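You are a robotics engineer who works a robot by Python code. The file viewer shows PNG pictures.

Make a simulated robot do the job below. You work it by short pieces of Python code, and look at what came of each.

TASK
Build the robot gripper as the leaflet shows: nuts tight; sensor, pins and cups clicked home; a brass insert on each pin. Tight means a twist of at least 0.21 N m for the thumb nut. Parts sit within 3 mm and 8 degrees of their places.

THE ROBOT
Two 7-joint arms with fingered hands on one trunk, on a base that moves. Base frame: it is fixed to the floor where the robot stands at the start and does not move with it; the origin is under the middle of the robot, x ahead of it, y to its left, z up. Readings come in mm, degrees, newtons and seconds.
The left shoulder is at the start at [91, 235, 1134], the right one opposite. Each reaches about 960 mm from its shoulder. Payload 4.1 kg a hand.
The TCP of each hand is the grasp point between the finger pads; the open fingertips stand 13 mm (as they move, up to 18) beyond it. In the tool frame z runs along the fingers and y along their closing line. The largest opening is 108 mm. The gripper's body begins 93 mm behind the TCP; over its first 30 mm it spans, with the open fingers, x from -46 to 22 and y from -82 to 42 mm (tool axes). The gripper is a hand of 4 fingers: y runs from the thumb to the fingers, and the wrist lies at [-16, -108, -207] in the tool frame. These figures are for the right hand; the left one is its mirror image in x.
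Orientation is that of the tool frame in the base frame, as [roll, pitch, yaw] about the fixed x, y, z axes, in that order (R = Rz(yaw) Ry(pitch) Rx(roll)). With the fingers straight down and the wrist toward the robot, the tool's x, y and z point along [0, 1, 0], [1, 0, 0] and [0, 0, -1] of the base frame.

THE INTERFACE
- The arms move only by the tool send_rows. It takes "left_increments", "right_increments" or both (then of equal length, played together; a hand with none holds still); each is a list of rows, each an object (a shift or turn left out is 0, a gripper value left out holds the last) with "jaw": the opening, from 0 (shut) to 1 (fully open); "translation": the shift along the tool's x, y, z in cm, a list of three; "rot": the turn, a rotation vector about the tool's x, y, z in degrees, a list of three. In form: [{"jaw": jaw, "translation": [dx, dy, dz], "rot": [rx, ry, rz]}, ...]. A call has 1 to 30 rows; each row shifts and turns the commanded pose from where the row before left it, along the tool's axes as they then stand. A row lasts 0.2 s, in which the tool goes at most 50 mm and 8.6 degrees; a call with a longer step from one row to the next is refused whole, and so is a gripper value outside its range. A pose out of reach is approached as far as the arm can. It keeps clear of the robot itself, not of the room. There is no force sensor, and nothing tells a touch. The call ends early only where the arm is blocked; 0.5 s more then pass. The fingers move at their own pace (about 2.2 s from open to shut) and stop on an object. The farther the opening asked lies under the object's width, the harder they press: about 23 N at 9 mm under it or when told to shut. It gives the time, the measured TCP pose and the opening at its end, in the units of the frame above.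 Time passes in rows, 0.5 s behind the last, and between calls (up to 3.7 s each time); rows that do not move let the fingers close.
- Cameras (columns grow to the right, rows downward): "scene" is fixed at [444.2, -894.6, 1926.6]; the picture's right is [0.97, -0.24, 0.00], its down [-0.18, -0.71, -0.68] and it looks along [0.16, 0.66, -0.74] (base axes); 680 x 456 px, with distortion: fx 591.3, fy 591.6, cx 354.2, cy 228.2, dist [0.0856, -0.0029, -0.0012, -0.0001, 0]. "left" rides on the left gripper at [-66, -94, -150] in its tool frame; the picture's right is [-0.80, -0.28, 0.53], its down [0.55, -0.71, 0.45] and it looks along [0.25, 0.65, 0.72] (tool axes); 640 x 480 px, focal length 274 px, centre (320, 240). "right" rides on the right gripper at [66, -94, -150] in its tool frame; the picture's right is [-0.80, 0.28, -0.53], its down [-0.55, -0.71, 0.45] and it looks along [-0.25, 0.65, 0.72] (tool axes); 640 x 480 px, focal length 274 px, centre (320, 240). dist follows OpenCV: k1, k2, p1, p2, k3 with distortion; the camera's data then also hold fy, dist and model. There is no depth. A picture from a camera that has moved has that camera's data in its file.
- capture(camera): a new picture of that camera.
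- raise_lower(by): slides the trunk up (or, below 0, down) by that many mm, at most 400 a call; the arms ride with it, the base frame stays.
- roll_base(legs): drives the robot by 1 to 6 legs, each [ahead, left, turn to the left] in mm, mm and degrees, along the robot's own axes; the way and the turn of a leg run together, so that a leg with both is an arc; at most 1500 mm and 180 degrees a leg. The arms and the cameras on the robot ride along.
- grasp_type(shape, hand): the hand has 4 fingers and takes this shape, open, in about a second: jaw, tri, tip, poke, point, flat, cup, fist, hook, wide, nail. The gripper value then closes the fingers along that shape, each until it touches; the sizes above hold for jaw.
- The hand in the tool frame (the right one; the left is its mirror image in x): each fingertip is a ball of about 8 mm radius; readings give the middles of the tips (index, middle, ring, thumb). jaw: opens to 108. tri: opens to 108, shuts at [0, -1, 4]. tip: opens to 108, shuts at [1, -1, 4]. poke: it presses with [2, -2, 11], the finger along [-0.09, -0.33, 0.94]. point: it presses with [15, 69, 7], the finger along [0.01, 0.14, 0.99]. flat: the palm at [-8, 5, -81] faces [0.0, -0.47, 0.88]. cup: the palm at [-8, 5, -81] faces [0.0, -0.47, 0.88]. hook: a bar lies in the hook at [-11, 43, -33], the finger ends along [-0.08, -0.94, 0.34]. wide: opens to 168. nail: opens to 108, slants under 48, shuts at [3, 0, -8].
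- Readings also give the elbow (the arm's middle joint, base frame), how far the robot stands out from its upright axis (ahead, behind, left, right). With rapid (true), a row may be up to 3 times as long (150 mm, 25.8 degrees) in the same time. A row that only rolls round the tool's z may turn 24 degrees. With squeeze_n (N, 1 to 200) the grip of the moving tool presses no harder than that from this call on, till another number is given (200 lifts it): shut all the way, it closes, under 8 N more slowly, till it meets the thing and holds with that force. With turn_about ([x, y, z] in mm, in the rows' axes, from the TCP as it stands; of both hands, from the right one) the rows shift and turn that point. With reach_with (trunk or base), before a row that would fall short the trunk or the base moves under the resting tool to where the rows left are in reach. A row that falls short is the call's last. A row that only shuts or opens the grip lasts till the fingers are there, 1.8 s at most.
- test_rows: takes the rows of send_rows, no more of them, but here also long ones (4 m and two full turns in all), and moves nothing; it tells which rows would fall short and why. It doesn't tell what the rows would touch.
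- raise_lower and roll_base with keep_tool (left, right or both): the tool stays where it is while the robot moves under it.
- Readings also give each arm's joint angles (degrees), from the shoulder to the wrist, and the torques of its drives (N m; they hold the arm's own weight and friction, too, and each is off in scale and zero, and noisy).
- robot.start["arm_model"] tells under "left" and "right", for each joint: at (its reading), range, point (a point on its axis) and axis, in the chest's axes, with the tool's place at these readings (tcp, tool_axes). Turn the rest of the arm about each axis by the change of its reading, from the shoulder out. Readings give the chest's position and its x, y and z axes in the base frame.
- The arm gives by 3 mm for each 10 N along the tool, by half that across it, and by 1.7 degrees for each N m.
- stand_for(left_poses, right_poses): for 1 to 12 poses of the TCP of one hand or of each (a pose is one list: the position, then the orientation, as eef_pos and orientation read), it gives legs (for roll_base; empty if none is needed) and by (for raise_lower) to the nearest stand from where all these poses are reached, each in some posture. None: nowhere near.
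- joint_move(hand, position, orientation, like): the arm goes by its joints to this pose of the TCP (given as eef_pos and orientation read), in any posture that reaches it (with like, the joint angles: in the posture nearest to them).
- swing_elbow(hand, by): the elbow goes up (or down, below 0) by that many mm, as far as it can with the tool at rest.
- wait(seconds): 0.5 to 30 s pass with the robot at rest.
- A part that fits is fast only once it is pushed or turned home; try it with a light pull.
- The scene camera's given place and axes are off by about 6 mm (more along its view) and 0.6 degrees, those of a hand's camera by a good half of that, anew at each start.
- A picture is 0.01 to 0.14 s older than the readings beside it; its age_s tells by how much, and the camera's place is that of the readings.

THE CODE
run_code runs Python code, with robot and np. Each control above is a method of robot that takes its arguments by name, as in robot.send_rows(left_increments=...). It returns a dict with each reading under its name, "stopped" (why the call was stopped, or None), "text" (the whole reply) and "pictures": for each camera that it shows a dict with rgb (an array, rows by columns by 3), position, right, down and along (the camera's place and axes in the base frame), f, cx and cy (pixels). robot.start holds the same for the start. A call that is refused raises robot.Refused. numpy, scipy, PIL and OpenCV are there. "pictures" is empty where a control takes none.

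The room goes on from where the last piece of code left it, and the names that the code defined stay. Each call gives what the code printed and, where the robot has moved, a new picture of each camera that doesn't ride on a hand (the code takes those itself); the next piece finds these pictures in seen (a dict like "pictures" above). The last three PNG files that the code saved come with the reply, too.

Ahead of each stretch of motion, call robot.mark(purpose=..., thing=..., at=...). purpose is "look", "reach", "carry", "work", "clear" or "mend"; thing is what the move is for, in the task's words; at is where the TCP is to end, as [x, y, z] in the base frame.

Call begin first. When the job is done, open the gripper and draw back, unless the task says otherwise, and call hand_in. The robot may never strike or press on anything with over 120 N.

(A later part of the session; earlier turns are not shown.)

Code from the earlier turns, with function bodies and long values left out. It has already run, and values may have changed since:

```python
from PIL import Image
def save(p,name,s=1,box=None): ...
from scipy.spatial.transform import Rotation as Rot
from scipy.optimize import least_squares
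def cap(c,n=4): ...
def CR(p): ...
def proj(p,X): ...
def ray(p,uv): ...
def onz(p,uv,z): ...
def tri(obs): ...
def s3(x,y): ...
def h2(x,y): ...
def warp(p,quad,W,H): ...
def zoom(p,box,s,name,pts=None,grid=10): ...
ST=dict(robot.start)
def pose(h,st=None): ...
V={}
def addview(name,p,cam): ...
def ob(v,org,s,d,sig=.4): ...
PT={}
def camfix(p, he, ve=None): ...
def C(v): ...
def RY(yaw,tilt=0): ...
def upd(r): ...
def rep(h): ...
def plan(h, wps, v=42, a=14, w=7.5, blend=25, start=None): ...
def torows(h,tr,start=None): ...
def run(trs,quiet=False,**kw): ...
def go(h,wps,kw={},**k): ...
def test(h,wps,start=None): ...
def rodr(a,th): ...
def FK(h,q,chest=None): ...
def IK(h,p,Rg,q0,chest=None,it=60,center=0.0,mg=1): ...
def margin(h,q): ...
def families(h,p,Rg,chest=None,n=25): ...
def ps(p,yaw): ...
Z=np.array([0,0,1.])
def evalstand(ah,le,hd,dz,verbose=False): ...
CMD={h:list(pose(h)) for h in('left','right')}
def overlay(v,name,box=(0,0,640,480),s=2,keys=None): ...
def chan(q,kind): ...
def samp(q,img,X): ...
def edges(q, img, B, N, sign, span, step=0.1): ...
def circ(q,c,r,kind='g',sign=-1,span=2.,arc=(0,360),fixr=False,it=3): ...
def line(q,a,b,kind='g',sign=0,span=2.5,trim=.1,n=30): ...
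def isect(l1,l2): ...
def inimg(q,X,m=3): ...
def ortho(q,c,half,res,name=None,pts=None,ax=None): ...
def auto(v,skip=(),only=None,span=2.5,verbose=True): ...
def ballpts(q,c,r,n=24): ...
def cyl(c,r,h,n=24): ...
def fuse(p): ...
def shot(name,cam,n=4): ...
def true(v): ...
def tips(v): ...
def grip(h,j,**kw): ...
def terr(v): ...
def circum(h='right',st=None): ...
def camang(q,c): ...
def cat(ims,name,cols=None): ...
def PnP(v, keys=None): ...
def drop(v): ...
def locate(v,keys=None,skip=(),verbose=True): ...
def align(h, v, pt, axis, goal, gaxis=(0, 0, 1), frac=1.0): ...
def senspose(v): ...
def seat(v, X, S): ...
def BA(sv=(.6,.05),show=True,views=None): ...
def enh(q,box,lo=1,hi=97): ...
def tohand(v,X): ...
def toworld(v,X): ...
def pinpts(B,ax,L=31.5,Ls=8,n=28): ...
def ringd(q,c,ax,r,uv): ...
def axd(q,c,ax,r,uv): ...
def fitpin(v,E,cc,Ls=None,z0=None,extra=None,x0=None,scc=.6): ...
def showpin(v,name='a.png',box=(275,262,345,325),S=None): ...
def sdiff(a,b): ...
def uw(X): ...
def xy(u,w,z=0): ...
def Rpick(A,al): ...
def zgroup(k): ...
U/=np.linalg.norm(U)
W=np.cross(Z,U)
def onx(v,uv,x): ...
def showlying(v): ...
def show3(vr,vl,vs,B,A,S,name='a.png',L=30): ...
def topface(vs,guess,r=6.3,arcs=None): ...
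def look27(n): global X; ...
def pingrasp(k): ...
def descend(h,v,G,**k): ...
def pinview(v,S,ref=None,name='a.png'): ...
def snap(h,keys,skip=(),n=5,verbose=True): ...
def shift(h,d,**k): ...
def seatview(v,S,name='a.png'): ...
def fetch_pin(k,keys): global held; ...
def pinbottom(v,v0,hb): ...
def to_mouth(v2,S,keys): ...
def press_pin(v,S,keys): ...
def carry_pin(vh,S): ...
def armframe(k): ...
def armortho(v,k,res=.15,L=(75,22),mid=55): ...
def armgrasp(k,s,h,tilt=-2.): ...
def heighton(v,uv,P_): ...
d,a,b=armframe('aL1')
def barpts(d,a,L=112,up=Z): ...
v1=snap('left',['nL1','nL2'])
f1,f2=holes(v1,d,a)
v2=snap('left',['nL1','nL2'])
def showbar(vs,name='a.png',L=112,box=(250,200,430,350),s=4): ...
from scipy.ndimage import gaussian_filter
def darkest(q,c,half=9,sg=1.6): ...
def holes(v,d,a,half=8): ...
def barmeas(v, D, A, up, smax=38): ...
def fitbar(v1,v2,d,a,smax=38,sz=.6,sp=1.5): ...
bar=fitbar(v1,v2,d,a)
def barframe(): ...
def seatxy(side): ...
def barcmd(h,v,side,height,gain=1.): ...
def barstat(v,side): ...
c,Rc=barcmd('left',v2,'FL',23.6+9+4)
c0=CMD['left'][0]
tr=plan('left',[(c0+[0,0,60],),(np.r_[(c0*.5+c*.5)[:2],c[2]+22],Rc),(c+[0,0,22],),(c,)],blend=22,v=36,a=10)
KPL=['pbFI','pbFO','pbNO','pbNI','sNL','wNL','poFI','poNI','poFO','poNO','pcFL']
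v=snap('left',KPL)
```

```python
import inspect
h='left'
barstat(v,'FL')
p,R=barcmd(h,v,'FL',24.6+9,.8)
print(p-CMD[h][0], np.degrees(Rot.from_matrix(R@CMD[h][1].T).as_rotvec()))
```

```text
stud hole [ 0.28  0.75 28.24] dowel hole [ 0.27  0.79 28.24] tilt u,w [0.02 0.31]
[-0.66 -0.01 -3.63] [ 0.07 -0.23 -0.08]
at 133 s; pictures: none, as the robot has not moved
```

```python
robot.mark(purpose='carry',thing='long arm onto far-left stud and dowel',at=[float(x) for x in p-[0,0,25]])
go(h,[(p,R)],v=3,a=3)
v=snap('left',KPL); barstat(v,'FL'); showbar([v])
```

```text
left t 134.1 pos [596.8 179.9 907.7] ori [177.0, -0.7, 111.7] w 8.3 err [-1.63  1.24  0.18] [ 0.07 -0.09  0.05]
L65 located (6, 0.09) ['sNL', 'wNL', 'pbFI', 'pbFO', 'pbNO', 'pbNI'] true-cmd [-0.53  1.47  1.17] [ 0.07 -0.07  0.05]
stud hole [-0.37  0.79 24.51] dowel hole [-0.37  0.81 24.45] tilt u,w [ 0.16 -0.33]
at 134 s; pictures: scene, a.png
```

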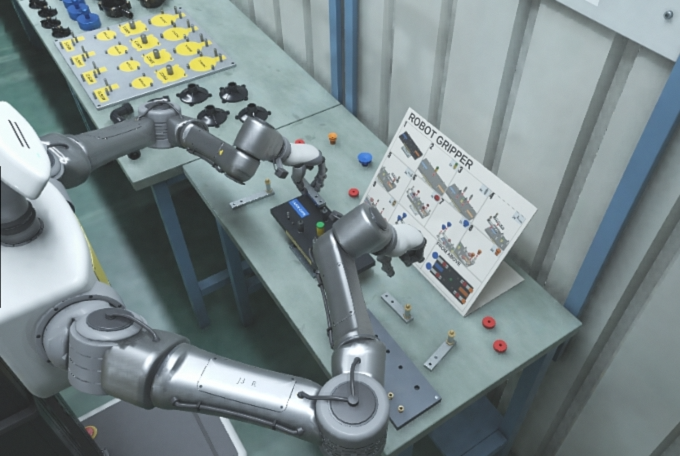

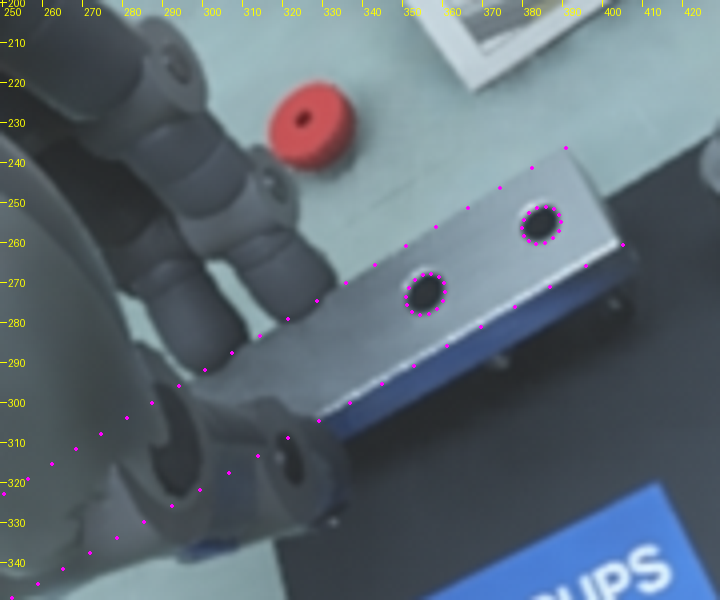

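```python
shift(h,-1.0*W+.25*U)
v=snap('left',KPL); barstat(v,'FL')
q=C(v); D=toworld(v,bar['d']); A=toworld(v,bar['s'])-D; A/=np.linalg.norm(A)
d_,s_,a_=seatxy('FL')
th=np.linspace(0,2*np.pi,16,endpoint=False); cir=np.c_[np.cos(th),np.sin(th),0*th]
P=np.r_[barpts(D,A,112,true(v)[1]@bar['up']),d_+3*cir,s_+3*cir,d_+3*cir+[0,0,7.8]]
im=enh(q) if False else q
zoom(q,(330,230,430,310),9,'a.png',proj(q,P)); zoom(q,(330,230,430,310),9,'b.png')
```

```text
left t 134.8 pos [597.2 179.3 908.3] ori [177.0, -0.7, 111.7] w 8.3 err [-0.37  1.22  0.78] [ 0.07 -0.09  0.05]
L66 located (6, 0.09) ['sNL', 'wNL', 'pbFI', 'pbFO', 'pbNO', 'pbNI'] true-cmd [-0.37  1.67  0.48] [ 0.13 -0.09  0.03]
stud hole [-0.27  0.   23.78] dowel hole [-0.28  0.02 23.7 ] tilt u,w [ 0.22 -0.37]
at 135 s; pictures: scene, a.png, b.png
```

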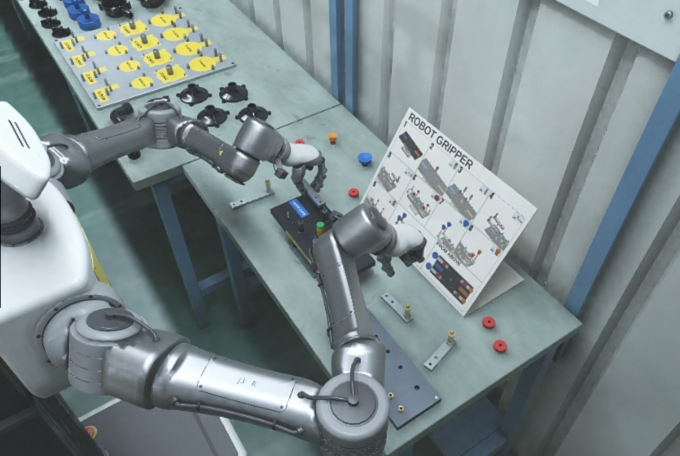

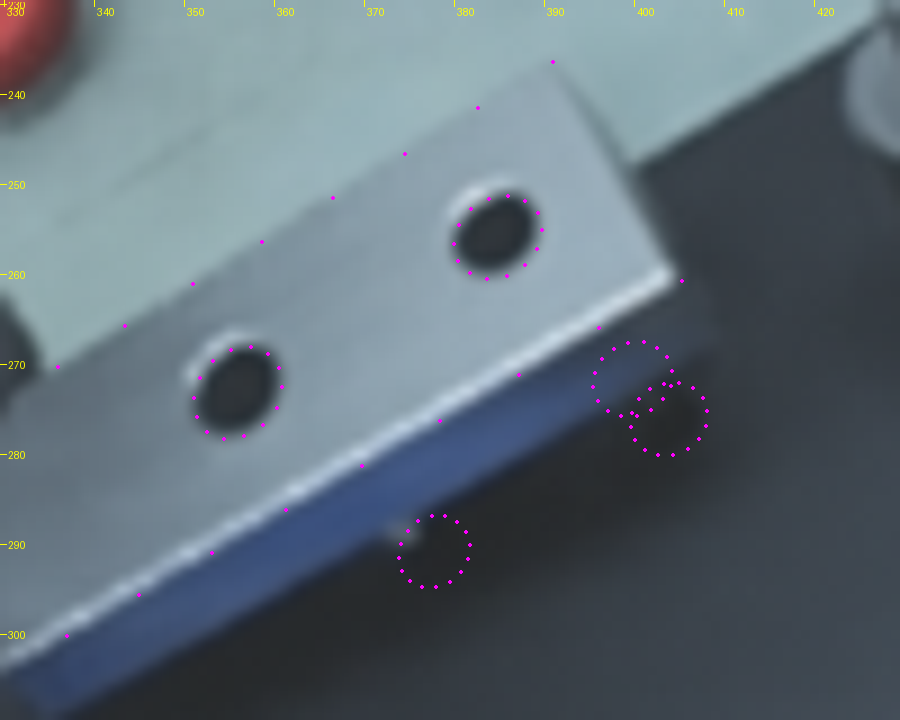

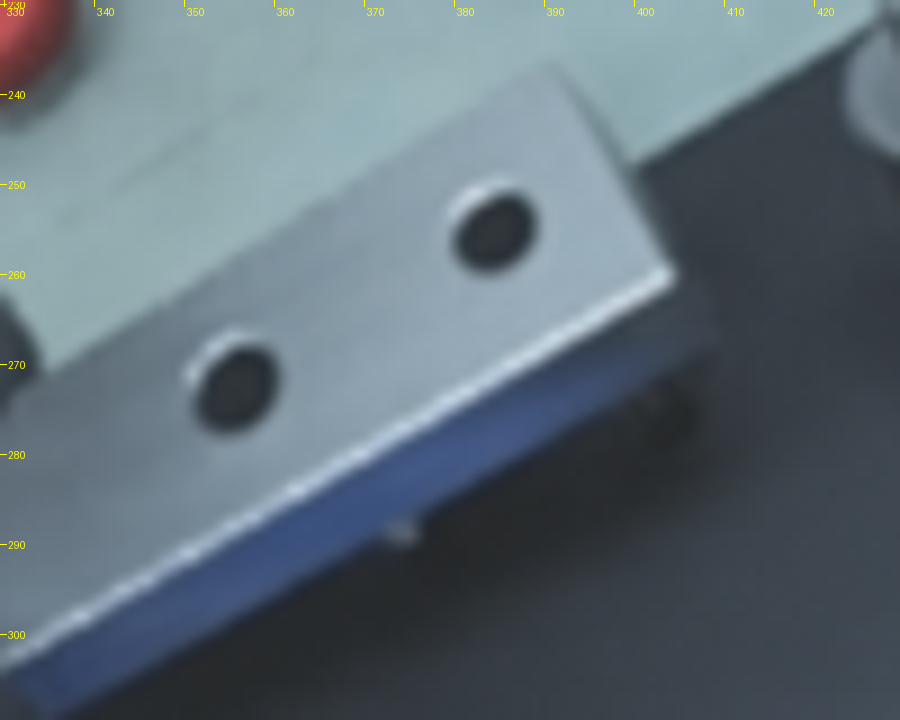

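```python
go(h,[(CMD[h][0]+[0,0,-1.5]+.15*U-.15*W,),(CMD[h][0]+[0,0,-14.5]+.15*U-.15*W,)],v=3.5,a=1.5,blend=.5)
v=snap('left',KPL); barstat(v,'FL'); showbar([v])
```

```text
left t 136.7 pos [595.2 180.7 895.7] ori [177.0, -0.8, 111.9] w 9.3 err [-2.28  2.81  2.68] [ 0.16 -0.06  0.25]
L67 located (6, 0.1) ['sNL', 'wNL', 'pbFI', 'pbFO', 'pbNO', 'pbNI'] true-cmd [-1.11  2.98  2.  ] [ 0.18 -0.09  0.18]
stud hole [-1.6  -0.3  10.78] dowel hole [-1.61 -0.23 10.68] tilt u,w [ 0.27 -0.39]
at 137 s; pictures: scene, a.png
```

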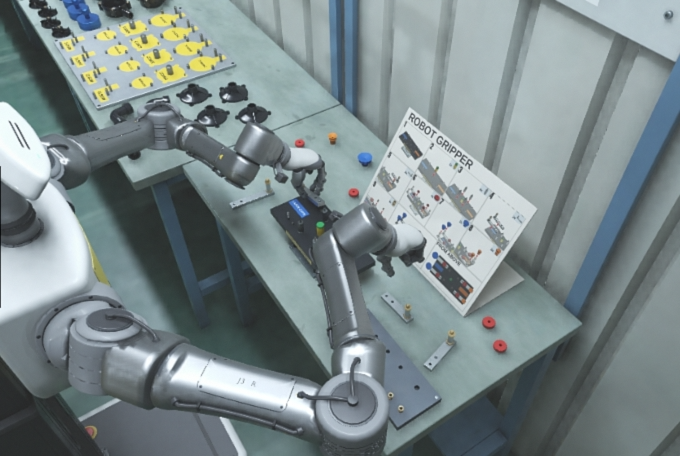

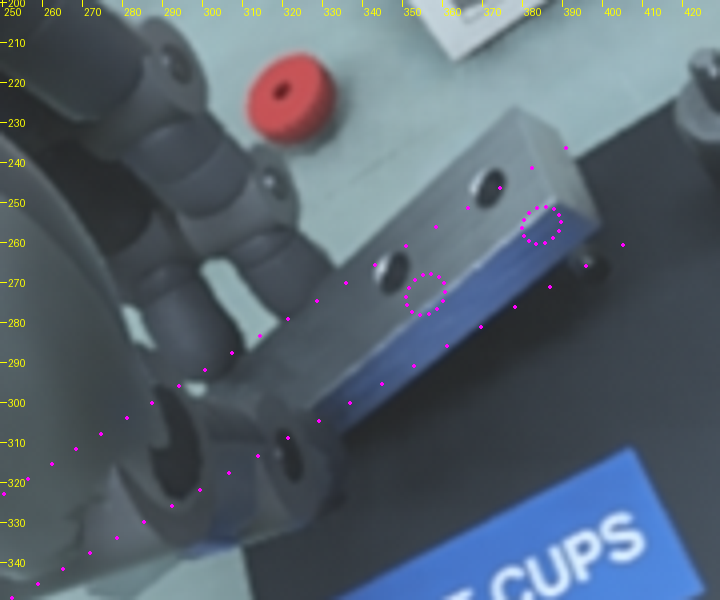

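```python
q=C(v)
P=np.r_[d_+3*cir,s_+3*cir,d_+3*cir+[0,0,7.8],s_+3*cir+[0,0,23.6]]
zoom(q,(310,215,430,320),8,'a.png',proj(q,P))
shot('S_b1','scene',5); shot('R_b1','right',5)
zoom(C('S_b1'),(270,160,370,240),9,'b.png')
Image.fromarray(C('R_b1')['rgb']).resize((1280,960)).save('c.png')
print(ST['left_fingertips'], PT['sFL'],PT['wFL'],uw(PT['sFL']),uw(PT['wFL']))
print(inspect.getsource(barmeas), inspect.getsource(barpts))
```

```text
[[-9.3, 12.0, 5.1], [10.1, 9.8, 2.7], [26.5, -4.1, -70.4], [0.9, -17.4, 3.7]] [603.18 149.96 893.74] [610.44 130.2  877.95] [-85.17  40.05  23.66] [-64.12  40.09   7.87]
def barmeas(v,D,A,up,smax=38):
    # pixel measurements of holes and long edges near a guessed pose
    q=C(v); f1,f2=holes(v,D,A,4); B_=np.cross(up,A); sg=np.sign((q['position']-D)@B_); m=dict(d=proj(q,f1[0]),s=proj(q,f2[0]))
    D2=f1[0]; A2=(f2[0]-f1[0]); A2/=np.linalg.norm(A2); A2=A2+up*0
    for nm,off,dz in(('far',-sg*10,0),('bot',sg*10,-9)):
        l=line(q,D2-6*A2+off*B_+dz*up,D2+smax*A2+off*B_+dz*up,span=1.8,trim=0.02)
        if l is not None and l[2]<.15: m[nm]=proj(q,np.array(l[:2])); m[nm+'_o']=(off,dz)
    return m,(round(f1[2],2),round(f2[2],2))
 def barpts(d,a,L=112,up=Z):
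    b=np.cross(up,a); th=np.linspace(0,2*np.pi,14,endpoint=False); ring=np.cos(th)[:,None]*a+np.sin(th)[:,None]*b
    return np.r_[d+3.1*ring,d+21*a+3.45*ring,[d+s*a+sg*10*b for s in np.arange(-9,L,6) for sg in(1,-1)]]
at 137 s; pictures: a.png, b.png, c.png
```

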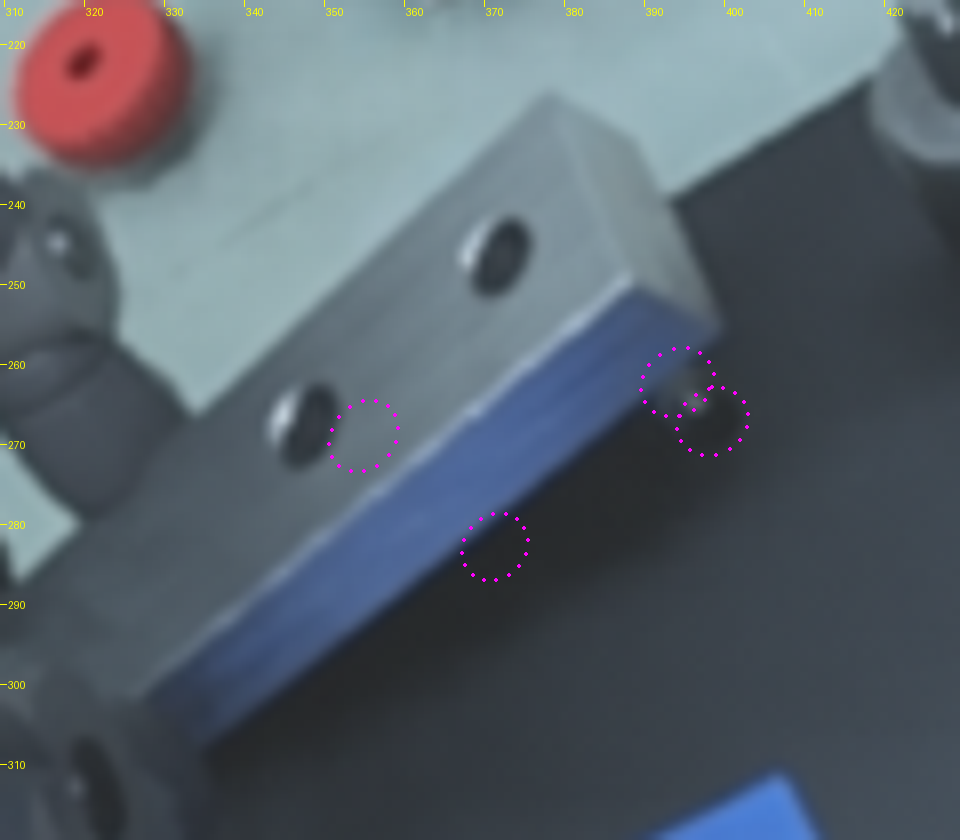

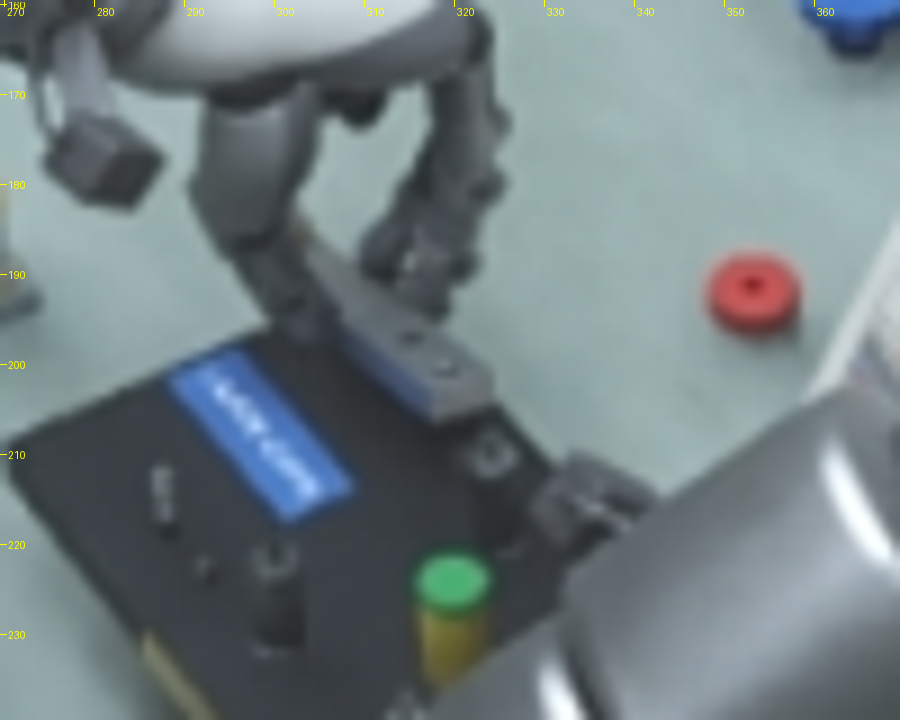

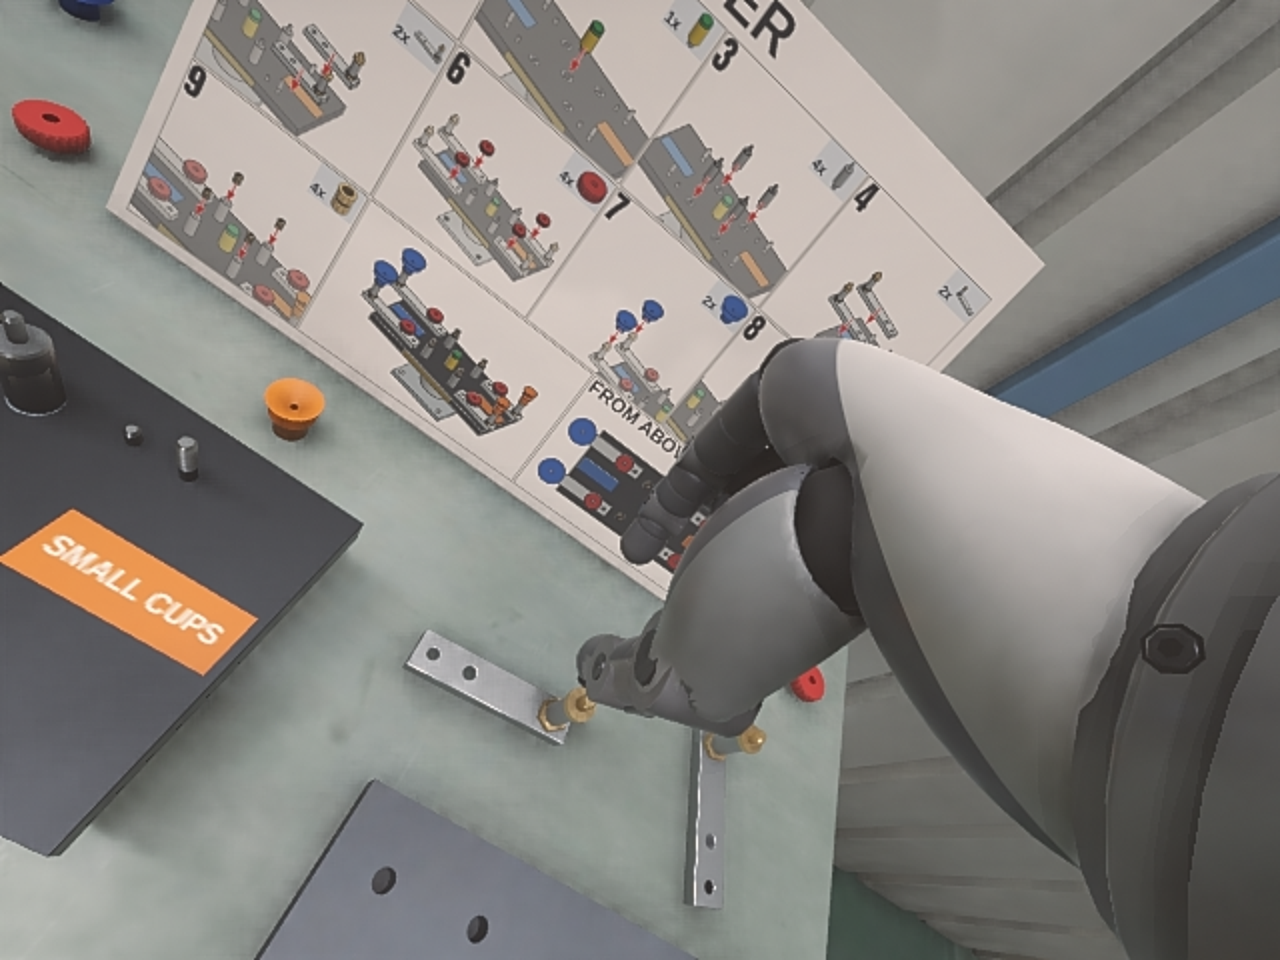

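```python
q=C(v)
def px(X,Y,x0=310,y0=215,s=8): return np.array([X/s+x0-.5,Y/s+y0-.5])
obs={'tf':(px(549,90),[-9,10,0]),'tn':(px(630,277),[-9,-10,0]),'bn':(px(722,328),[-9,-10,-9]),'bf':(px(635,140),[-9,10,-9]),'d':(px(497,255),[0,0,0]),'s':(px(305,424),[21,0,0])}
# bar frame: x along a (-U), y=+W (far), z up  (left-handed in u,w -> use explicit axes)
def barX(x,P_):
    Rb=Rot.from_rotvec(np.radians(x[3:6])).as_matrix(); P_=np.atleast_2d(P_)
    return d_+x[:3]+(np.outer(P_[:,0],-U)+np.outer(P_[:,1],W)+np.outer(P_[:,2],Z))@Rb.T
def ldist(p,e):
    n=e[1]-e[0]; n=np.array([-n[1],n[0]])/np.linalg.norm(n); return (p-e[0])@n
def f(x,th=9):
    r=[(proj(q,barX(x,np.array(P_)*[1,1,th/9]))[0]-p_)/.4 for p_,P_ in obs.values()]
    r.append([ldist(px(195,412),proj(q,barX(x,[[0,10,0],[40,10,0]])))/.3, ldist(px(150,692),proj(q,barX(x,[[0,-10,0],[40,-10,0]])))/.3, ldist(px(215,738),proj(q,barX(x,[[0,-10,-th],[40,-10,-th]])))/.3])
    return np.concatenate(r)
for th in(8,9,10):
    s=least_squares(lambda x:f(x,th),np.r_[0,0,38,np.zeros(3)]); x=s.x
    print(th,s.cost,s.fun.round(1)); print('rot about U,W,Z',x[3:]@U,x[3:]@W,x[5],'stud hole bottom',uw(barX(x,[21,0,-th])[0])-uw(s_),'grip pt', tohand(v,barX(x,[51,0,-4.5])[0]))
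```

```text
8 20.827017009296114 [ 1.7 -1.4  1.3  0.4 -1.9 -0.9 -1.5 -2.3  0.9  1.4 -0.5  3.2  2.4 -0.9 -1.7]
rot about U,W,Z -8.74909020595908 -16.811920867864576 -2.4909265263745834 stud hole bottom [ 0.25 -3.66 23.58] grip pt [-1.98 -7.18  6.38]
9 6.437001297989203 [ 0.2 -1.   0.6  0.3 -0.5 -0.3 -0.9 -1.1  0.5  1.   0.3  1.8  1.4 -1.6 -0.2]
rot about U,W,Z -7.374964384678747 -16.785266766488746 -2.2502341048843615 stud hole bottom [ 0.01 -1.46 20.01] grip pt [-1.56 -5.07  9.09]
10 5.181261808235304 [-1.3 -0.6  0.2  0.3  0.8  0.  -0.5 -0.1  0.1  0.7  1.2  0.4  0.4 -2.   1. ]
rot about U,W,Z -5.746588914128299 -16.70728567765845 -1.9609774542104628 stud hole bottom [-0.26  0.91 16.3 ] grip pt [-1.1  -2.88 11.91]
at 137 s; pictures: none, as the robot has not moved
```

```python
print(tips('L66'),tips('L67'))
robot.mark(purpose='mend',thing='long arm wedged on the stud: lift it free',at=[float(x) for x in CMD[h][0]+[0,0,11]])
go(h,[(CMD[h][0]+[0,0,11],)],v=3.5,a=2)
v=snap('left',KPL); barstat(v,'FL'); showbar([v]); print(tips(v))
```

```text
[[611.12 175.24 903.05]
 [605.91 192.52 904.48]
 [580.51 200.64 978.42]
 [579.47 173.53 903.21]] [[611.19 176.85 890.43]
 [601.83 193.96 892.98]
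 [579.63 201.64 965.47]
 [580.07 175.37 890.41]]
left t 138.4 pos [596.4 179.2 904. ] ori [177.1, -0.6, 111.7] w 8.8 err [-1.08  1.31 -0.02] [-0.06 -0.04  0.05]
L68 located (6, 0.09) ['sNL', 'wNL', 'pbFI', 'pbFO', 'pbNO', 'pbNI'] true-cmd [-0.53  0.88  0.09] [ 0.09 -0.05  0.03]
stud hole [ 0.57 -0.58 19.92] dowel hole [ 0.56 -0.56 19.85] tilt u,w [ 0.19 -0.32]
[[611.75 174.71 899.52]
 [603.83 193.48 902.06]
 [580.3  199.7  974.54]
 [580.63 173.31 899.53]]
at 138 s; pictures: scene, a.png
```

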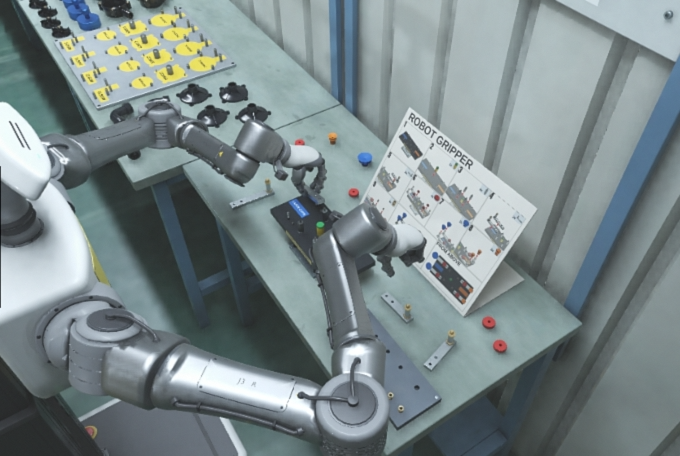

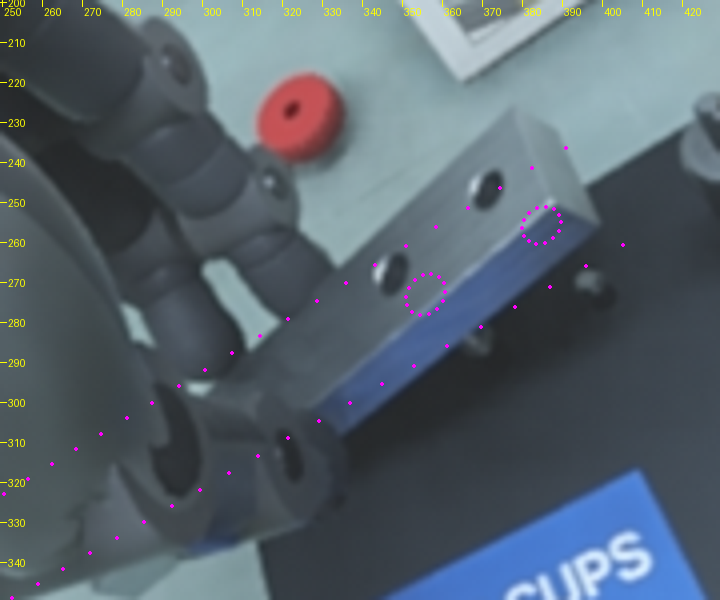

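```python
g=uw(tips(v)[3]); print('thumb',g,'fingers',uw(tips(v)[0]),uw(tips(v)[1]))
mid=(uw(tips(v)[3])+(uw(tips(v)[0])+uw(tips(v)[1]))/2)/2; print(mid)
c0=CMD[h][0].copy(); dw=1.5-mid[1]; du=-91-mid[0]
p1=c0+[0,0,4]; p2=p1+dw*W+du*U*.5; p3=c0+dw*W+du*U+[0,0,-6]
print(dw,du)
robot.mark(purpose='mend',thing='lay the long arm flat on the plate to grip it anew',at=[float(x) for x in p3-[0,0,14]])
go(h,[(p1,),(p2,),(p3,)],v=10,a=4,blend=8)
v=snap('left',KPL); print([uw(t) for t in tips(v)]); zoom(C(v),(220,170,480,400),4,'a.png')
```

```text
thumb [-114.84   26.86   29.45] fingers [-105.49   56.57   29.44] [-125.83   55.57   31.98]
[-115.25   41.47   30.08]
-39.96512446620379 24.24733819095269
left t 141.4 pos [567.1 142.  896.1] ori [177.0, -1.0, 111.8] w 8.1 err [-1.14  0.58 -1.92] [0.35 0.02 0.15]
L69 located (3, 0.07) ['sNL', 'wNL', 'poFI'] true-cmd [-1.33  1.5   0.13] [ 0.21 -0.1   0.08]
[array([-81.38,  14.82,  23.2 ]), array([-102.23,   13.9 ,   25.29]), array([-116.21,   -5.04,   98.52]), array([-91.52, -14.42,  23.01])]
at 141 s; pictures: scene, a.png
```

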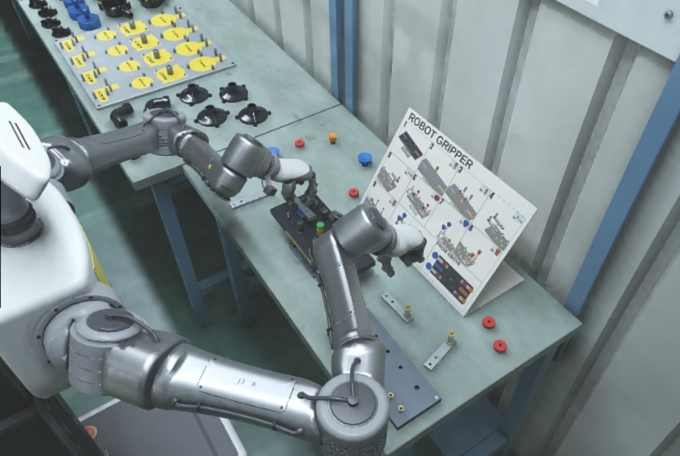

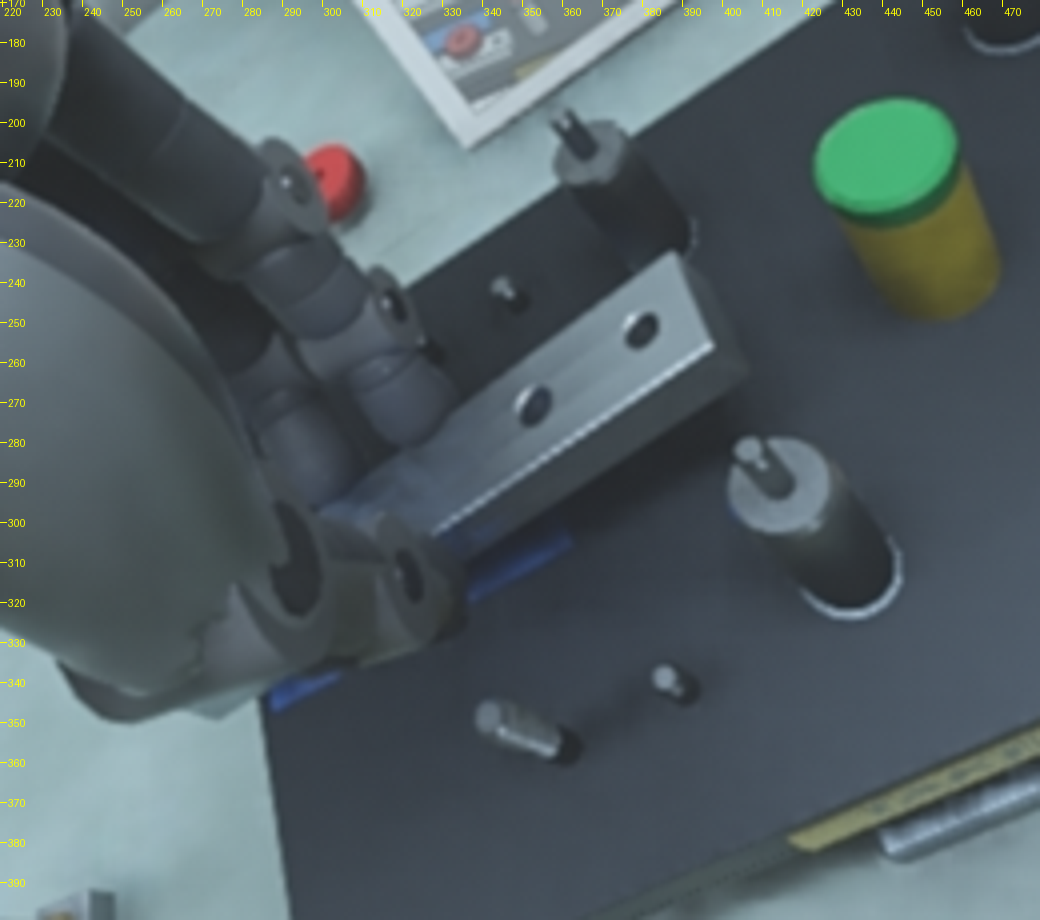

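```python
go(h,[(CMD[h][0]+1.2*W+[0,0,-14.8],)],v=5,a=2.5)
v=snap('left',KPL+['wFL','pcFR']); print([uw(t) for t in tips(v)]); zoom(C(v),(220,170,480,400),4,'a.png')
```

```text
left t 142.9 pos [568.5 143.  891.5] ori [176.4, -0.4, 111.8] w 0.1 err [-0.87  1.17  8.28] [ 0.01 -0.76  0.14]
L70 located (6, 0.12) ['sNL', 'wNL', 'wFL', 'poFI', 'pbNO', 'pbNI'] true-cmd [-0.24  0.8   8.9 ] [ 0.07 -0.85  0.06]
[array([-80.98,   9.07,  18.07]), array([-99.78,   6.08,  20.25]), array([-115.15,   -5.98,   86.66]), array([-87.66,  -1.66,  18.24])]
at 143 s; pictures: scene, a.png
```

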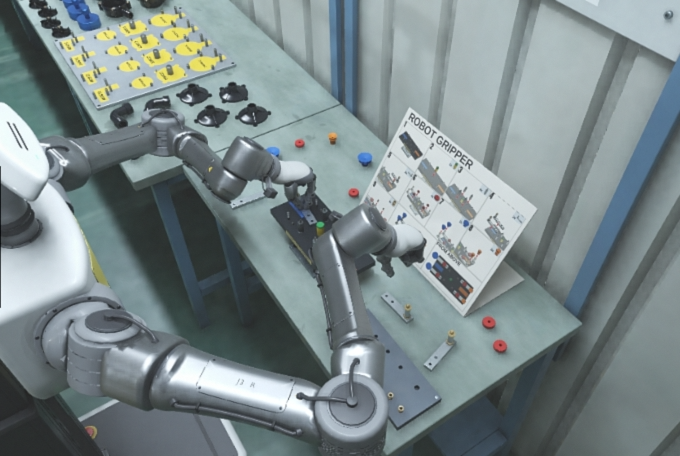

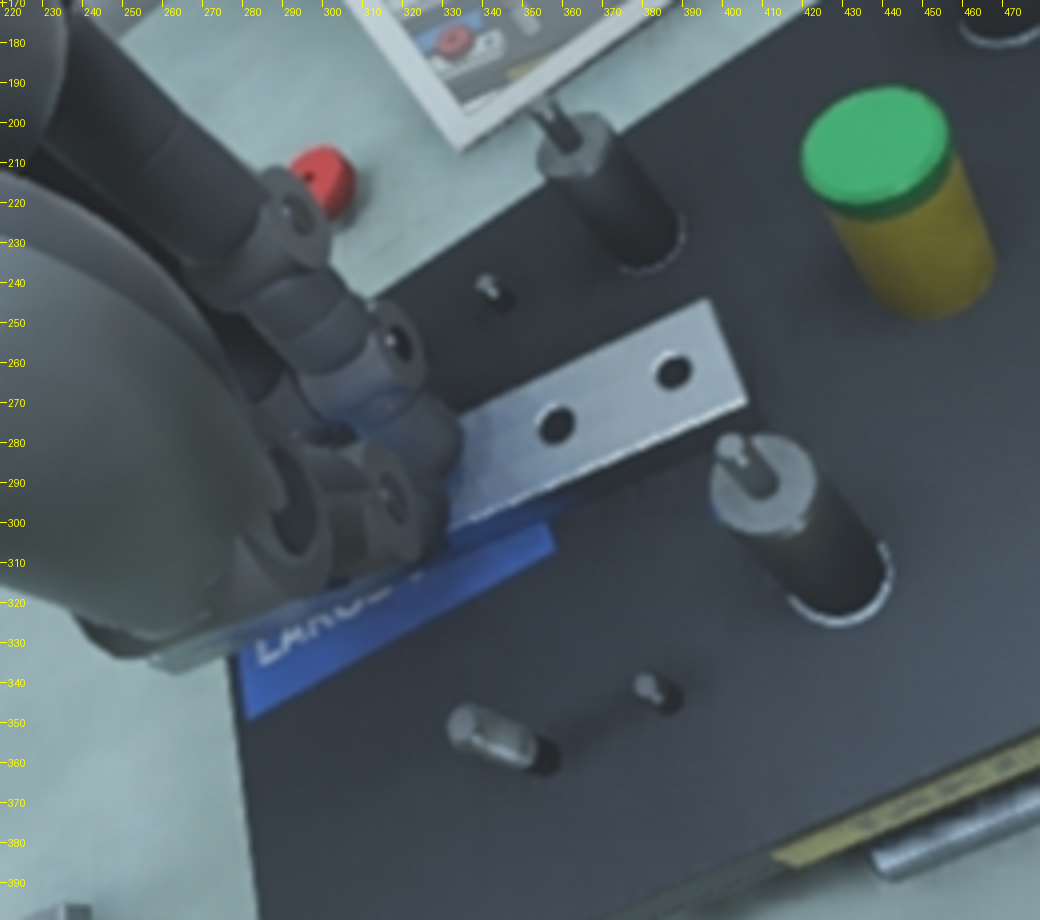

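```python
q=C(v)
def px4(X,Y): return np.array([X/4+220-.5,Y/4+170-.5])
zp=PT['pC'][2]
for hz in(8,8.7,9,10):
    D=onz(q,px4(674,371),zp+hz); S=onz(q,px4(557,426),zp+hz); A=(S-D)/np.linalg.norm(S-D)
    f1,f2=holes(v,D,A,3); D=f1[0]; S=f2[0]; A=(S-D)/np.linalg.norm(S-D); B_=np.cross(Z,A)
    lf=line(q,D-7*A-10*B_,D+30*A-10*B_,span=1.8,trim=.02); ln=line(q,D-7*A+10*B_,D+30*A+10*B_,sign=0,span=1.8,trim=.02)
    print(hz,uw(D),uw(S),'spacing',np.linalg.norm(S-D).round(2),'r',round(f1[1],2),round(f2[1],2),'edges',[(np.array(l[:2])-D)@B_ for l in(lf,ln)])
zoom(enh(q) if isinstance(enh(q),dict) else q,(330,230,430,310),9,'a.png')
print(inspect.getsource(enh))
```

```text
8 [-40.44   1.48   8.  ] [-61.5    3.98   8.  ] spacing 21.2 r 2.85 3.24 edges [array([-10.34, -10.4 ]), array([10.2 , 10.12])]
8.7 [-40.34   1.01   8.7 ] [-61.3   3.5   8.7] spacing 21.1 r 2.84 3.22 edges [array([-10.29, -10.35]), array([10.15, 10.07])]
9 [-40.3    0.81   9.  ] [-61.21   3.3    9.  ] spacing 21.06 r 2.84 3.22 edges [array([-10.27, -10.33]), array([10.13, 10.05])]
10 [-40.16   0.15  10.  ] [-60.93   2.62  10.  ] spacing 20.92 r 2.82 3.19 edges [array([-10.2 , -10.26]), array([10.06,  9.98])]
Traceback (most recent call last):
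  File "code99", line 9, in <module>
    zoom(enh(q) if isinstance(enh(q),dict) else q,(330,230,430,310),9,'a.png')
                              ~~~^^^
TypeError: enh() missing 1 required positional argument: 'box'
at 143 s; pictures: none, as the robot has not moved
```

```python
for k in V:
    if k[0]=='L' and k[1:].isdigit() and int(k[1:])>=56: print(k,{a:(np.round(b,1).tolist() if a in('tips','w','jaw') else '') for a,b in V[k].items() if a in('tips','w','jaw')}, terr(k))
print(V['L70'].keys())
im=Image.fromarray((255*np.clip(q['rgb']/255.,0,1)**.5).astype(np.uint8)); q2=dict(q); q2['rgb']=np.array(im)
D=onz(q,px4(674,371),zp+9.4); S=onz(q,px4(557,426),zp+9.4); A=(S-D)/np.linalg.norm(S-D); f1,f2=holes(v,D,A,3); D=f1[0]; S=f2[0]; A=(S-D)/np.linalg.norm(S-D); B_=np.cross(Z,A)
P=[np.r_[(D+s*A+10*B_)[:2],zp] for s in np.arange(-9,30,5)]
zoom(q2,(330,230,430,310),9,'a.png',proj(q,np.array(P)))
```

```text
L60 {} [-1.65  2.14  1.52]
L61 {} [-1.26  1.17  3.57]
L62 {} [-1.57  1.02  4.15]
L63 {} [-1.7   0.91  0.52]
L64 {} [-0.88  0.92  1.15]
L65 {} [-0.53  1.47  1.17]
L66 {} [-0.37  1.67  0.48]
L67 {} [-1.11  2.98  2.  ]
L68 {} [-0.53  0.88  0.09]
L69 {} [-1.33  1.5   0.13]
L70 {} [-0.24  0.8   8.9 ]
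dict_keys(['position', 'right', 'down', 'along', 'f', 'cx', 'cy', 'age_s', 'rgb', 'cam', 'pos0', 'R0', 'tcp', 'Rt', 'st', 'cmd'])
at 143 s; pictures: a.png
```

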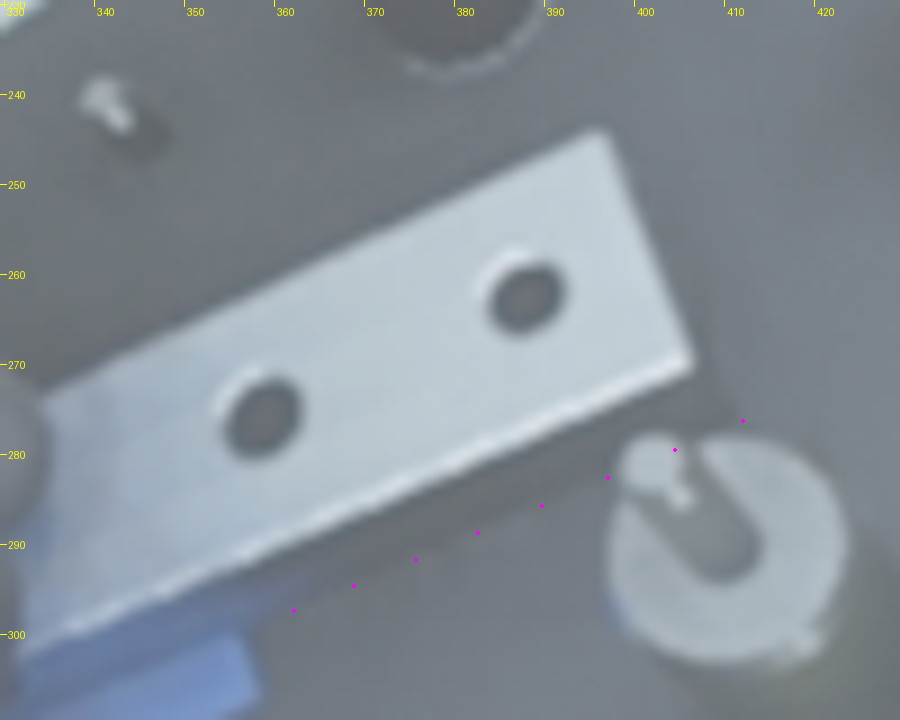

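```python
a0=np.r_[(D+29*A+10*B_)[:2],zp]; a1=np.r_[(D+44*A+10*B_)[:2],zp]
l=line(q,a0,a1,'blue',span=2.5,trim=.02); print('bottom edge offs (hole plane 9.4)',(np.array(l[:2])-D)@B_,l[2:])
l=line(q,a0,a1,'g',span=2.5,trim=.02); print('g',(np.array(l[:2])-D)@B_,l[2:])
# brightness profile across the bar, in the plane of the holes
for s0,s1 in((5,16),(30,40)):
    ts=np.arange(-13,20,.5); X=D+np.linspace(s0,s1,12)[:,None,None]*A+ts[None,:,None]*B_
    val,_=samp(q,chan(q,'g'),X); print(dict(zip(ts.tolist(),val.mean(0).round().astype(int).tolist())))
print('ray',(D-q['position'])@B_,(D-q['position'])[2])
for k in ['L59','L60','L61','L62','L63','L64','L66','L69','L70']:
    if k in V: st=V[k]['st']; print(k,st['left_width'],st['left_fingertips'], V[k]['cmd'][0][2])
```

```text
bottom edge offs (hole plane 9.4) [ 9.77 10.08] (0.07089286922549912, np.float64(0.02), np.float64(0.98))
g [9.87 9.76] (0.06040070613526241, np.float64(0.08620689655172414), np.float64(0.98))
{-13.0: 56, -12.5: 55, -12.0: 54, -11.5: 53, -11.0: 63, -10.5: 89, -10.0: 122, -9.5: 146, -9.0: 155, -8.5: 156, -8.0: 154, -7.5: 153, -7.0: 153, -6.5: 154, -6.0: 153, -5.5: 153, -5.0: 153, -4.5: 153, -4.0: 153, -3.5: 153, -3.0: 154, -2.5: 156, -2.0: 156, -1.5: 156, -1.0: 156, -0.5: 155, 0.0: 155, 0.5: 155, 1.0: 154, 1.5: 154, 2.0: 154, 2.5: 154, 3.0: 155, 3.5: 156, 4.0: 157, 4.5: 157, 5.0: 156, 5.5: 156, 6.0: 156, 6.5: 156, 7.0: 155, 7.5: 153, 8.0: 154, 8.5: 166, 9.0: 182, 9.5: 173, 10.0: 126, 10.5: 73, 11.0: 48, 11.5: 48, 12.0: 50, 12.5: 50, 13.0: 49, 13.5: 49, 14.0: 48, 14.5: 50, 15.0: 53, 15.5: 56, 16.0: 57, 16.5: 57, 17.0: 57, 17.5: 58, 18.0: 58, 18.5: 58, 19.0: 59, 19.5: 59}
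{-13.0: 49, -12.5: 49, -12.0: 49, -11.5: 49, -11.0: 55, -10.5: 68, -10.0: 85, -9.5: 98, -9.0: 103, -8.5: 102, -8.0: 100, -7.5: 99, -7.0: 98, -6.5: 97, -6.0: 96, -5.5: 96, -5.0: 96, -4.5: 96, -4.0: 96, -3.5: 97, -3.0: 99, -2.5: 101, -2.0: 102, -1.5: 102, -1.0: 102, -0.5: 102, 0.0: 103, 0.5: 104, 1.0: 104, 1.5: 105, 2.0: 105, 2.5: 106, 3.0: 107, 3.5: 110, 4.0: 111, 4.5: 111, 5.0: 111, 5.5: 111, 6.0: 111, 6.5: 112, 7.0: 113, 7.5: 112, 8.0: 114, 8.5: 123, 9.0: 135, 9.5: 131, 10.0: 104, 10.5: 77, 11.0: 66, 11.5: 66, 12.0: 67, 12.5: 67, 13.0: 67, 13.5: 65, 14.0: 64, 14.5: 68, 15.0: 76, 15.5: 82, 16.0: 85, 16.5: 86, 17.0: 87, 17.5: 88, 18.0: 90, 18.5: 93, 19.0: 95, 19.5: 97}
ray -94.01554345850381 -146.7986802923915
L60 35.2 [[-9.0, 25.5, 4.8], [9.6, 25.6, 3.8], [27.3, -8.2, -59.8], [0.8, -27.1, 2.5]] 855.4166668805005
L61 35.3 [[-9.0, 25.5, 4.8], [9.6, 25.6, 3.8], [27.3, -8.2, -59.8], [0.8, -27.1, 2.5]] 810.6009941695115
L62 8.3 [[-9.4, 11.0, 5.4], [9.9, 12.6, 4.0], [26.7, -8.0, -61.7], [1.3, -20.6, 4.1]] 810.6009941695115
L63 9.2 [[-9.4, 11.0, 5.4], [8.6, 12.6, 4.3], [26.5, -4.1, -70.4], [0.7, -19.0, 3.8]] 828.6009941695115
L64 9.1 [[-9.4, 11.0, 5.4], [8.6, 12.6, 4.3], [26.5, -4.1, -70.4], [0.7, -19.0, 3.8]] 911.1433522931713
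L66 8.3 [[-9.4, 11.0, 5.4], [8.6, 12.6, 4.3], [26.5, -4.1, -70.4], [0.7, -19.0, 3.8]] 907.5170657407
L69 8.1 [[-10.0, 10.7, 5.3], [10.9, 10.5, 3.5], [26.5, -4.1, -70.4], [1.0, -18.2, 4.1]] 898.0170657407
L70 0.1 [[-9.1, 3.0, 4.1], [9.8, 0.7, 1.9], [26.0, -6.6, -65.0], [-2.1, -7.5, 3.3]] 883.2170657407
at 143 s; pictures: none, as the robot has not moved
```

```python
HP=9.2
def triR(h,yaw):
    sx=1 if h=='left' else -1
    B3=np.array([[-9.4*sx,11,5.3],[9.3*sx,12.6,4.1],[1*sx,-19,3.8]]); n=np.cross(B3[1]-B3[0],B3[2]-B3[0]); n*=np.sign(n[2])/np.linalg.norm(n)
    ax=np.cross(n,[0,0,1.]); return RY(yaw)@Rot.from_rotvec(ax/np.linalg.norm(ax)*np.arcsin(np.linalg.norm(ax))).as_matrix()
Rg=triR('left',108); print(Rg)
Gc=xy(-63.3,2.5,8.1); G=Gc-Rg@[0,-1,4.3]
c0=CMD[h][0].copy(); e0=np.array([-.9,1.,.6])
pH=G+[0,0,14]-e0
print(pH-c0)
robot.mark(purpose='mend',thing='grip the long arm anew, over its stud hole',at=[float(x) for x in G])
go(h,[(c0+[0,0,12.5],None,0.),(pH,Rg,.27)],v=8,a=5,blend=3)
grip(h,.27)
v=snap('left',KPL+['wFL','pcFR']); print([uw(t) for t in tips(v)]); zoom(C(v),(220,170,480,400),4,'a.png')
```

```text
[[-0.31  0.95  0.05]
 [ 0.95  0.31 -0.05]
 [-0.07  0.03 -1.  ]]
[  7.68 -25.73  12.68]
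left t 144.8 pos [574.3 117.  895.4] ori [178.7, 3.7, 107.8] w 25.1 err [-2.75  0.9  -0.5 ] [ 0.02  0.26 -0.16]
grip 26.1 [[-8.6, 21.6, 3.9], [8.7, 21.7, 3.5], [27.3, -7.7, -60.8], [0.4, -21.8, 2.9]]
L71 located (7, 0.18) ['sNL', 'wNL', 'poFI', 'poFO', 'poNI', 'pbNO', 'pcFR'] true-cmd [-1.58  1.02  0.72] [ 0.1   0.21 -0.11]
[array([-54.19,  24.1 ,  23.7 ]), array([-71.46,  24.85,  23.01]), array([-95.23,  -5.19,  85.28]), array([-64.82, -18.94,  23.09])]
at 145 s; pictures: scene, a.png
```

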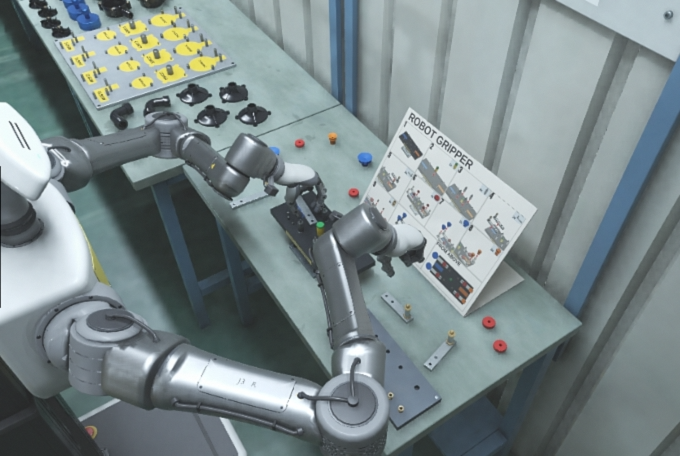

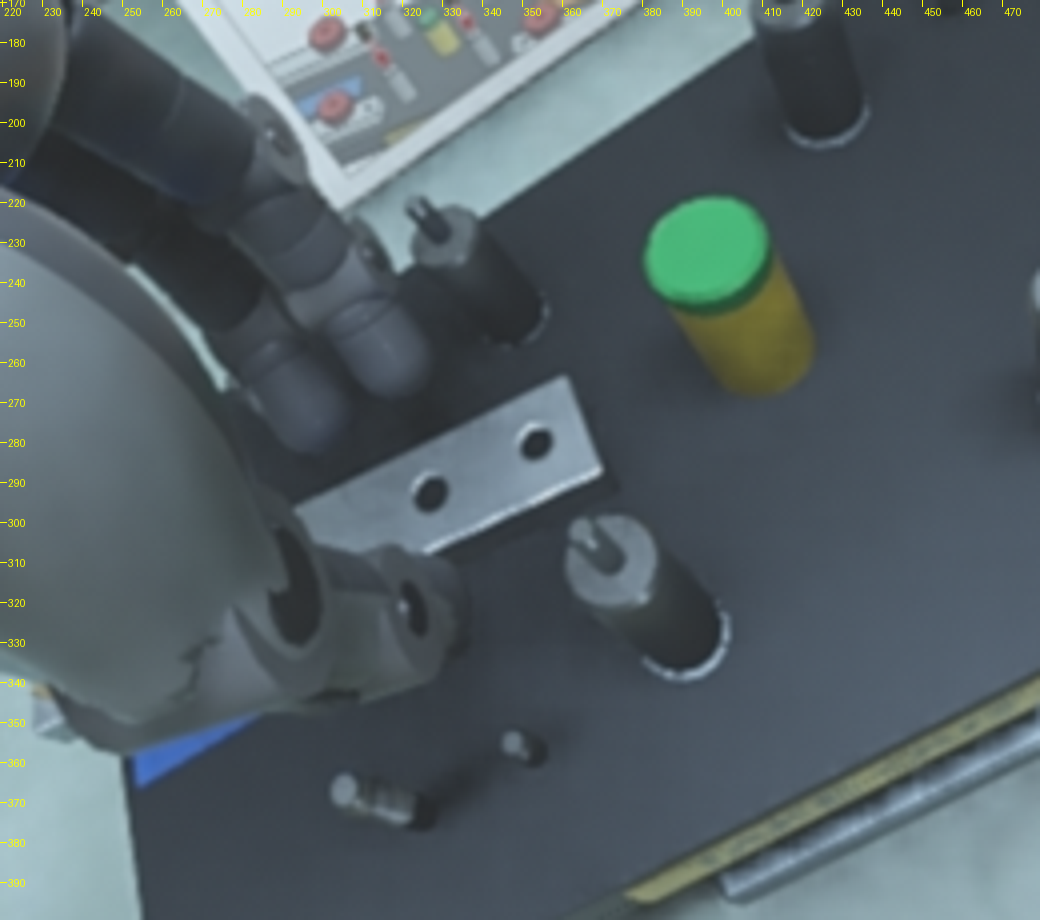

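```python
q=C(v)
for hz in(8,9.2,10.5):
    for vv,(pd,ps) in(('L70',((674,371),(557,426))),('L71',((536,442),(430,493)))):
        qq=C(vv); D=onz(qq,px4(*pd),zp+hz); S=onz(qq,px4(*ps),zp+hz); A=(S-D)/np.linalg.norm(S-D); f1,f2=holes(vv,D,A,3); print(hz,vv,uw(f1[0]),uw(f2[0]),np.linalg.norm(f1[0]-f2[0]).round(2))
D=onz(q,px4(536,442),zp+HP); S=onz(q,px4(430,493),zp+HP); A=(S-D)/np.linalg.norm(S-D)
descend(h,v,G-[0,0,2.0]-.5*U,v=6,a=3)
r=grip(h,0.,squeeze_n=16)
v1=snap('left',KPL+['wFL','pcFR']); print([uw(t) for t in tips(v1)]); zoom(C(v1),(220,170,480,400),4,'a.png')
```

```text
8 L70 [-40.44   1.48   8.  ] [-61.5    3.98   8.  ] 21.2
8 L71 [-40.34   1.87   8.  ] [-61.35   4.41   8.  ] 21.17
9.2 L70 [-40.27   0.68   9.2 ] [-61.16   3.16   9.2 ] 21.03
9.2 L71 [-40.11   1.13   9.2 ] [-60.97   3.65   9.2 ] 21.01
10.5 L70 [-40.09  -0.18  10.5 ] [-60.78   2.28  10.5 ] 20.84
10.5 L71 [-39.87   0.33  10.5 ] [-60.56   2.82  10.5 ] 20.84
Traceback (most recent call last):
  File "code103", line 6, in <module>
    descend(h,v,G-[0,0,2.0]-.5*U,v=6,a=3)
    ~~~~~~~^^^^^^^^^^^^^^^^^^^^^^^^^^^^^^
TypeError: descend() got multiple values for argument 'v'
at 145 s; pictures: none, as the robot has not moved
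```

```python
def descend(h,view,G,**k):
    c=G-terr(view); c0=CMD[h][0]
    return go(h,[(np.r_[c[:2],c0[2]-min(8,(c0[2]-c[2])/2)],),(c,)],**{**dict(v=12,a=8,blend=4),**k})
descend(h,v,G-[0,0,2.0]-.5*U,v=6,a=3)
r=grip(h,0.,squeeze_n=16)
v1=snap('left',KPL+['wFL','pcFR']); print([uw(t) for t in tips(v1)]); zoom(C(v1),(220,170,480,400),4,'a.png')
```

```text
left t 146.7 pos [575.3 118.6 883.1] ori [178.9, 3.7, 107.8] w 28.7 err [-2.26  2.06  3.32] [-0.04  0.45 -0.18]
grip 17.3 [[-9.2, 14.2, 4.2], [9.1, 15.0, 4.0], [27.3, -7.7, -60.8], [2.1, -22.0, 4.0]]
L72 located (6, 0.08) ['sNL', 'wNL', 'poFI', 'poFO', 'poNI', 'pcFR'] true-cmd [-2.84  1.71  4.08] [-0.09  0.39 -0.25]
[array([-55.13,  16.33,  10.48]), array([-73.35,  17.87,   9.49]), array([-96.7 ,  -5.19,  72.49]), array([-67.82, -19.38,   9.22])]
at 147 s; pictures: scene, a.png
```

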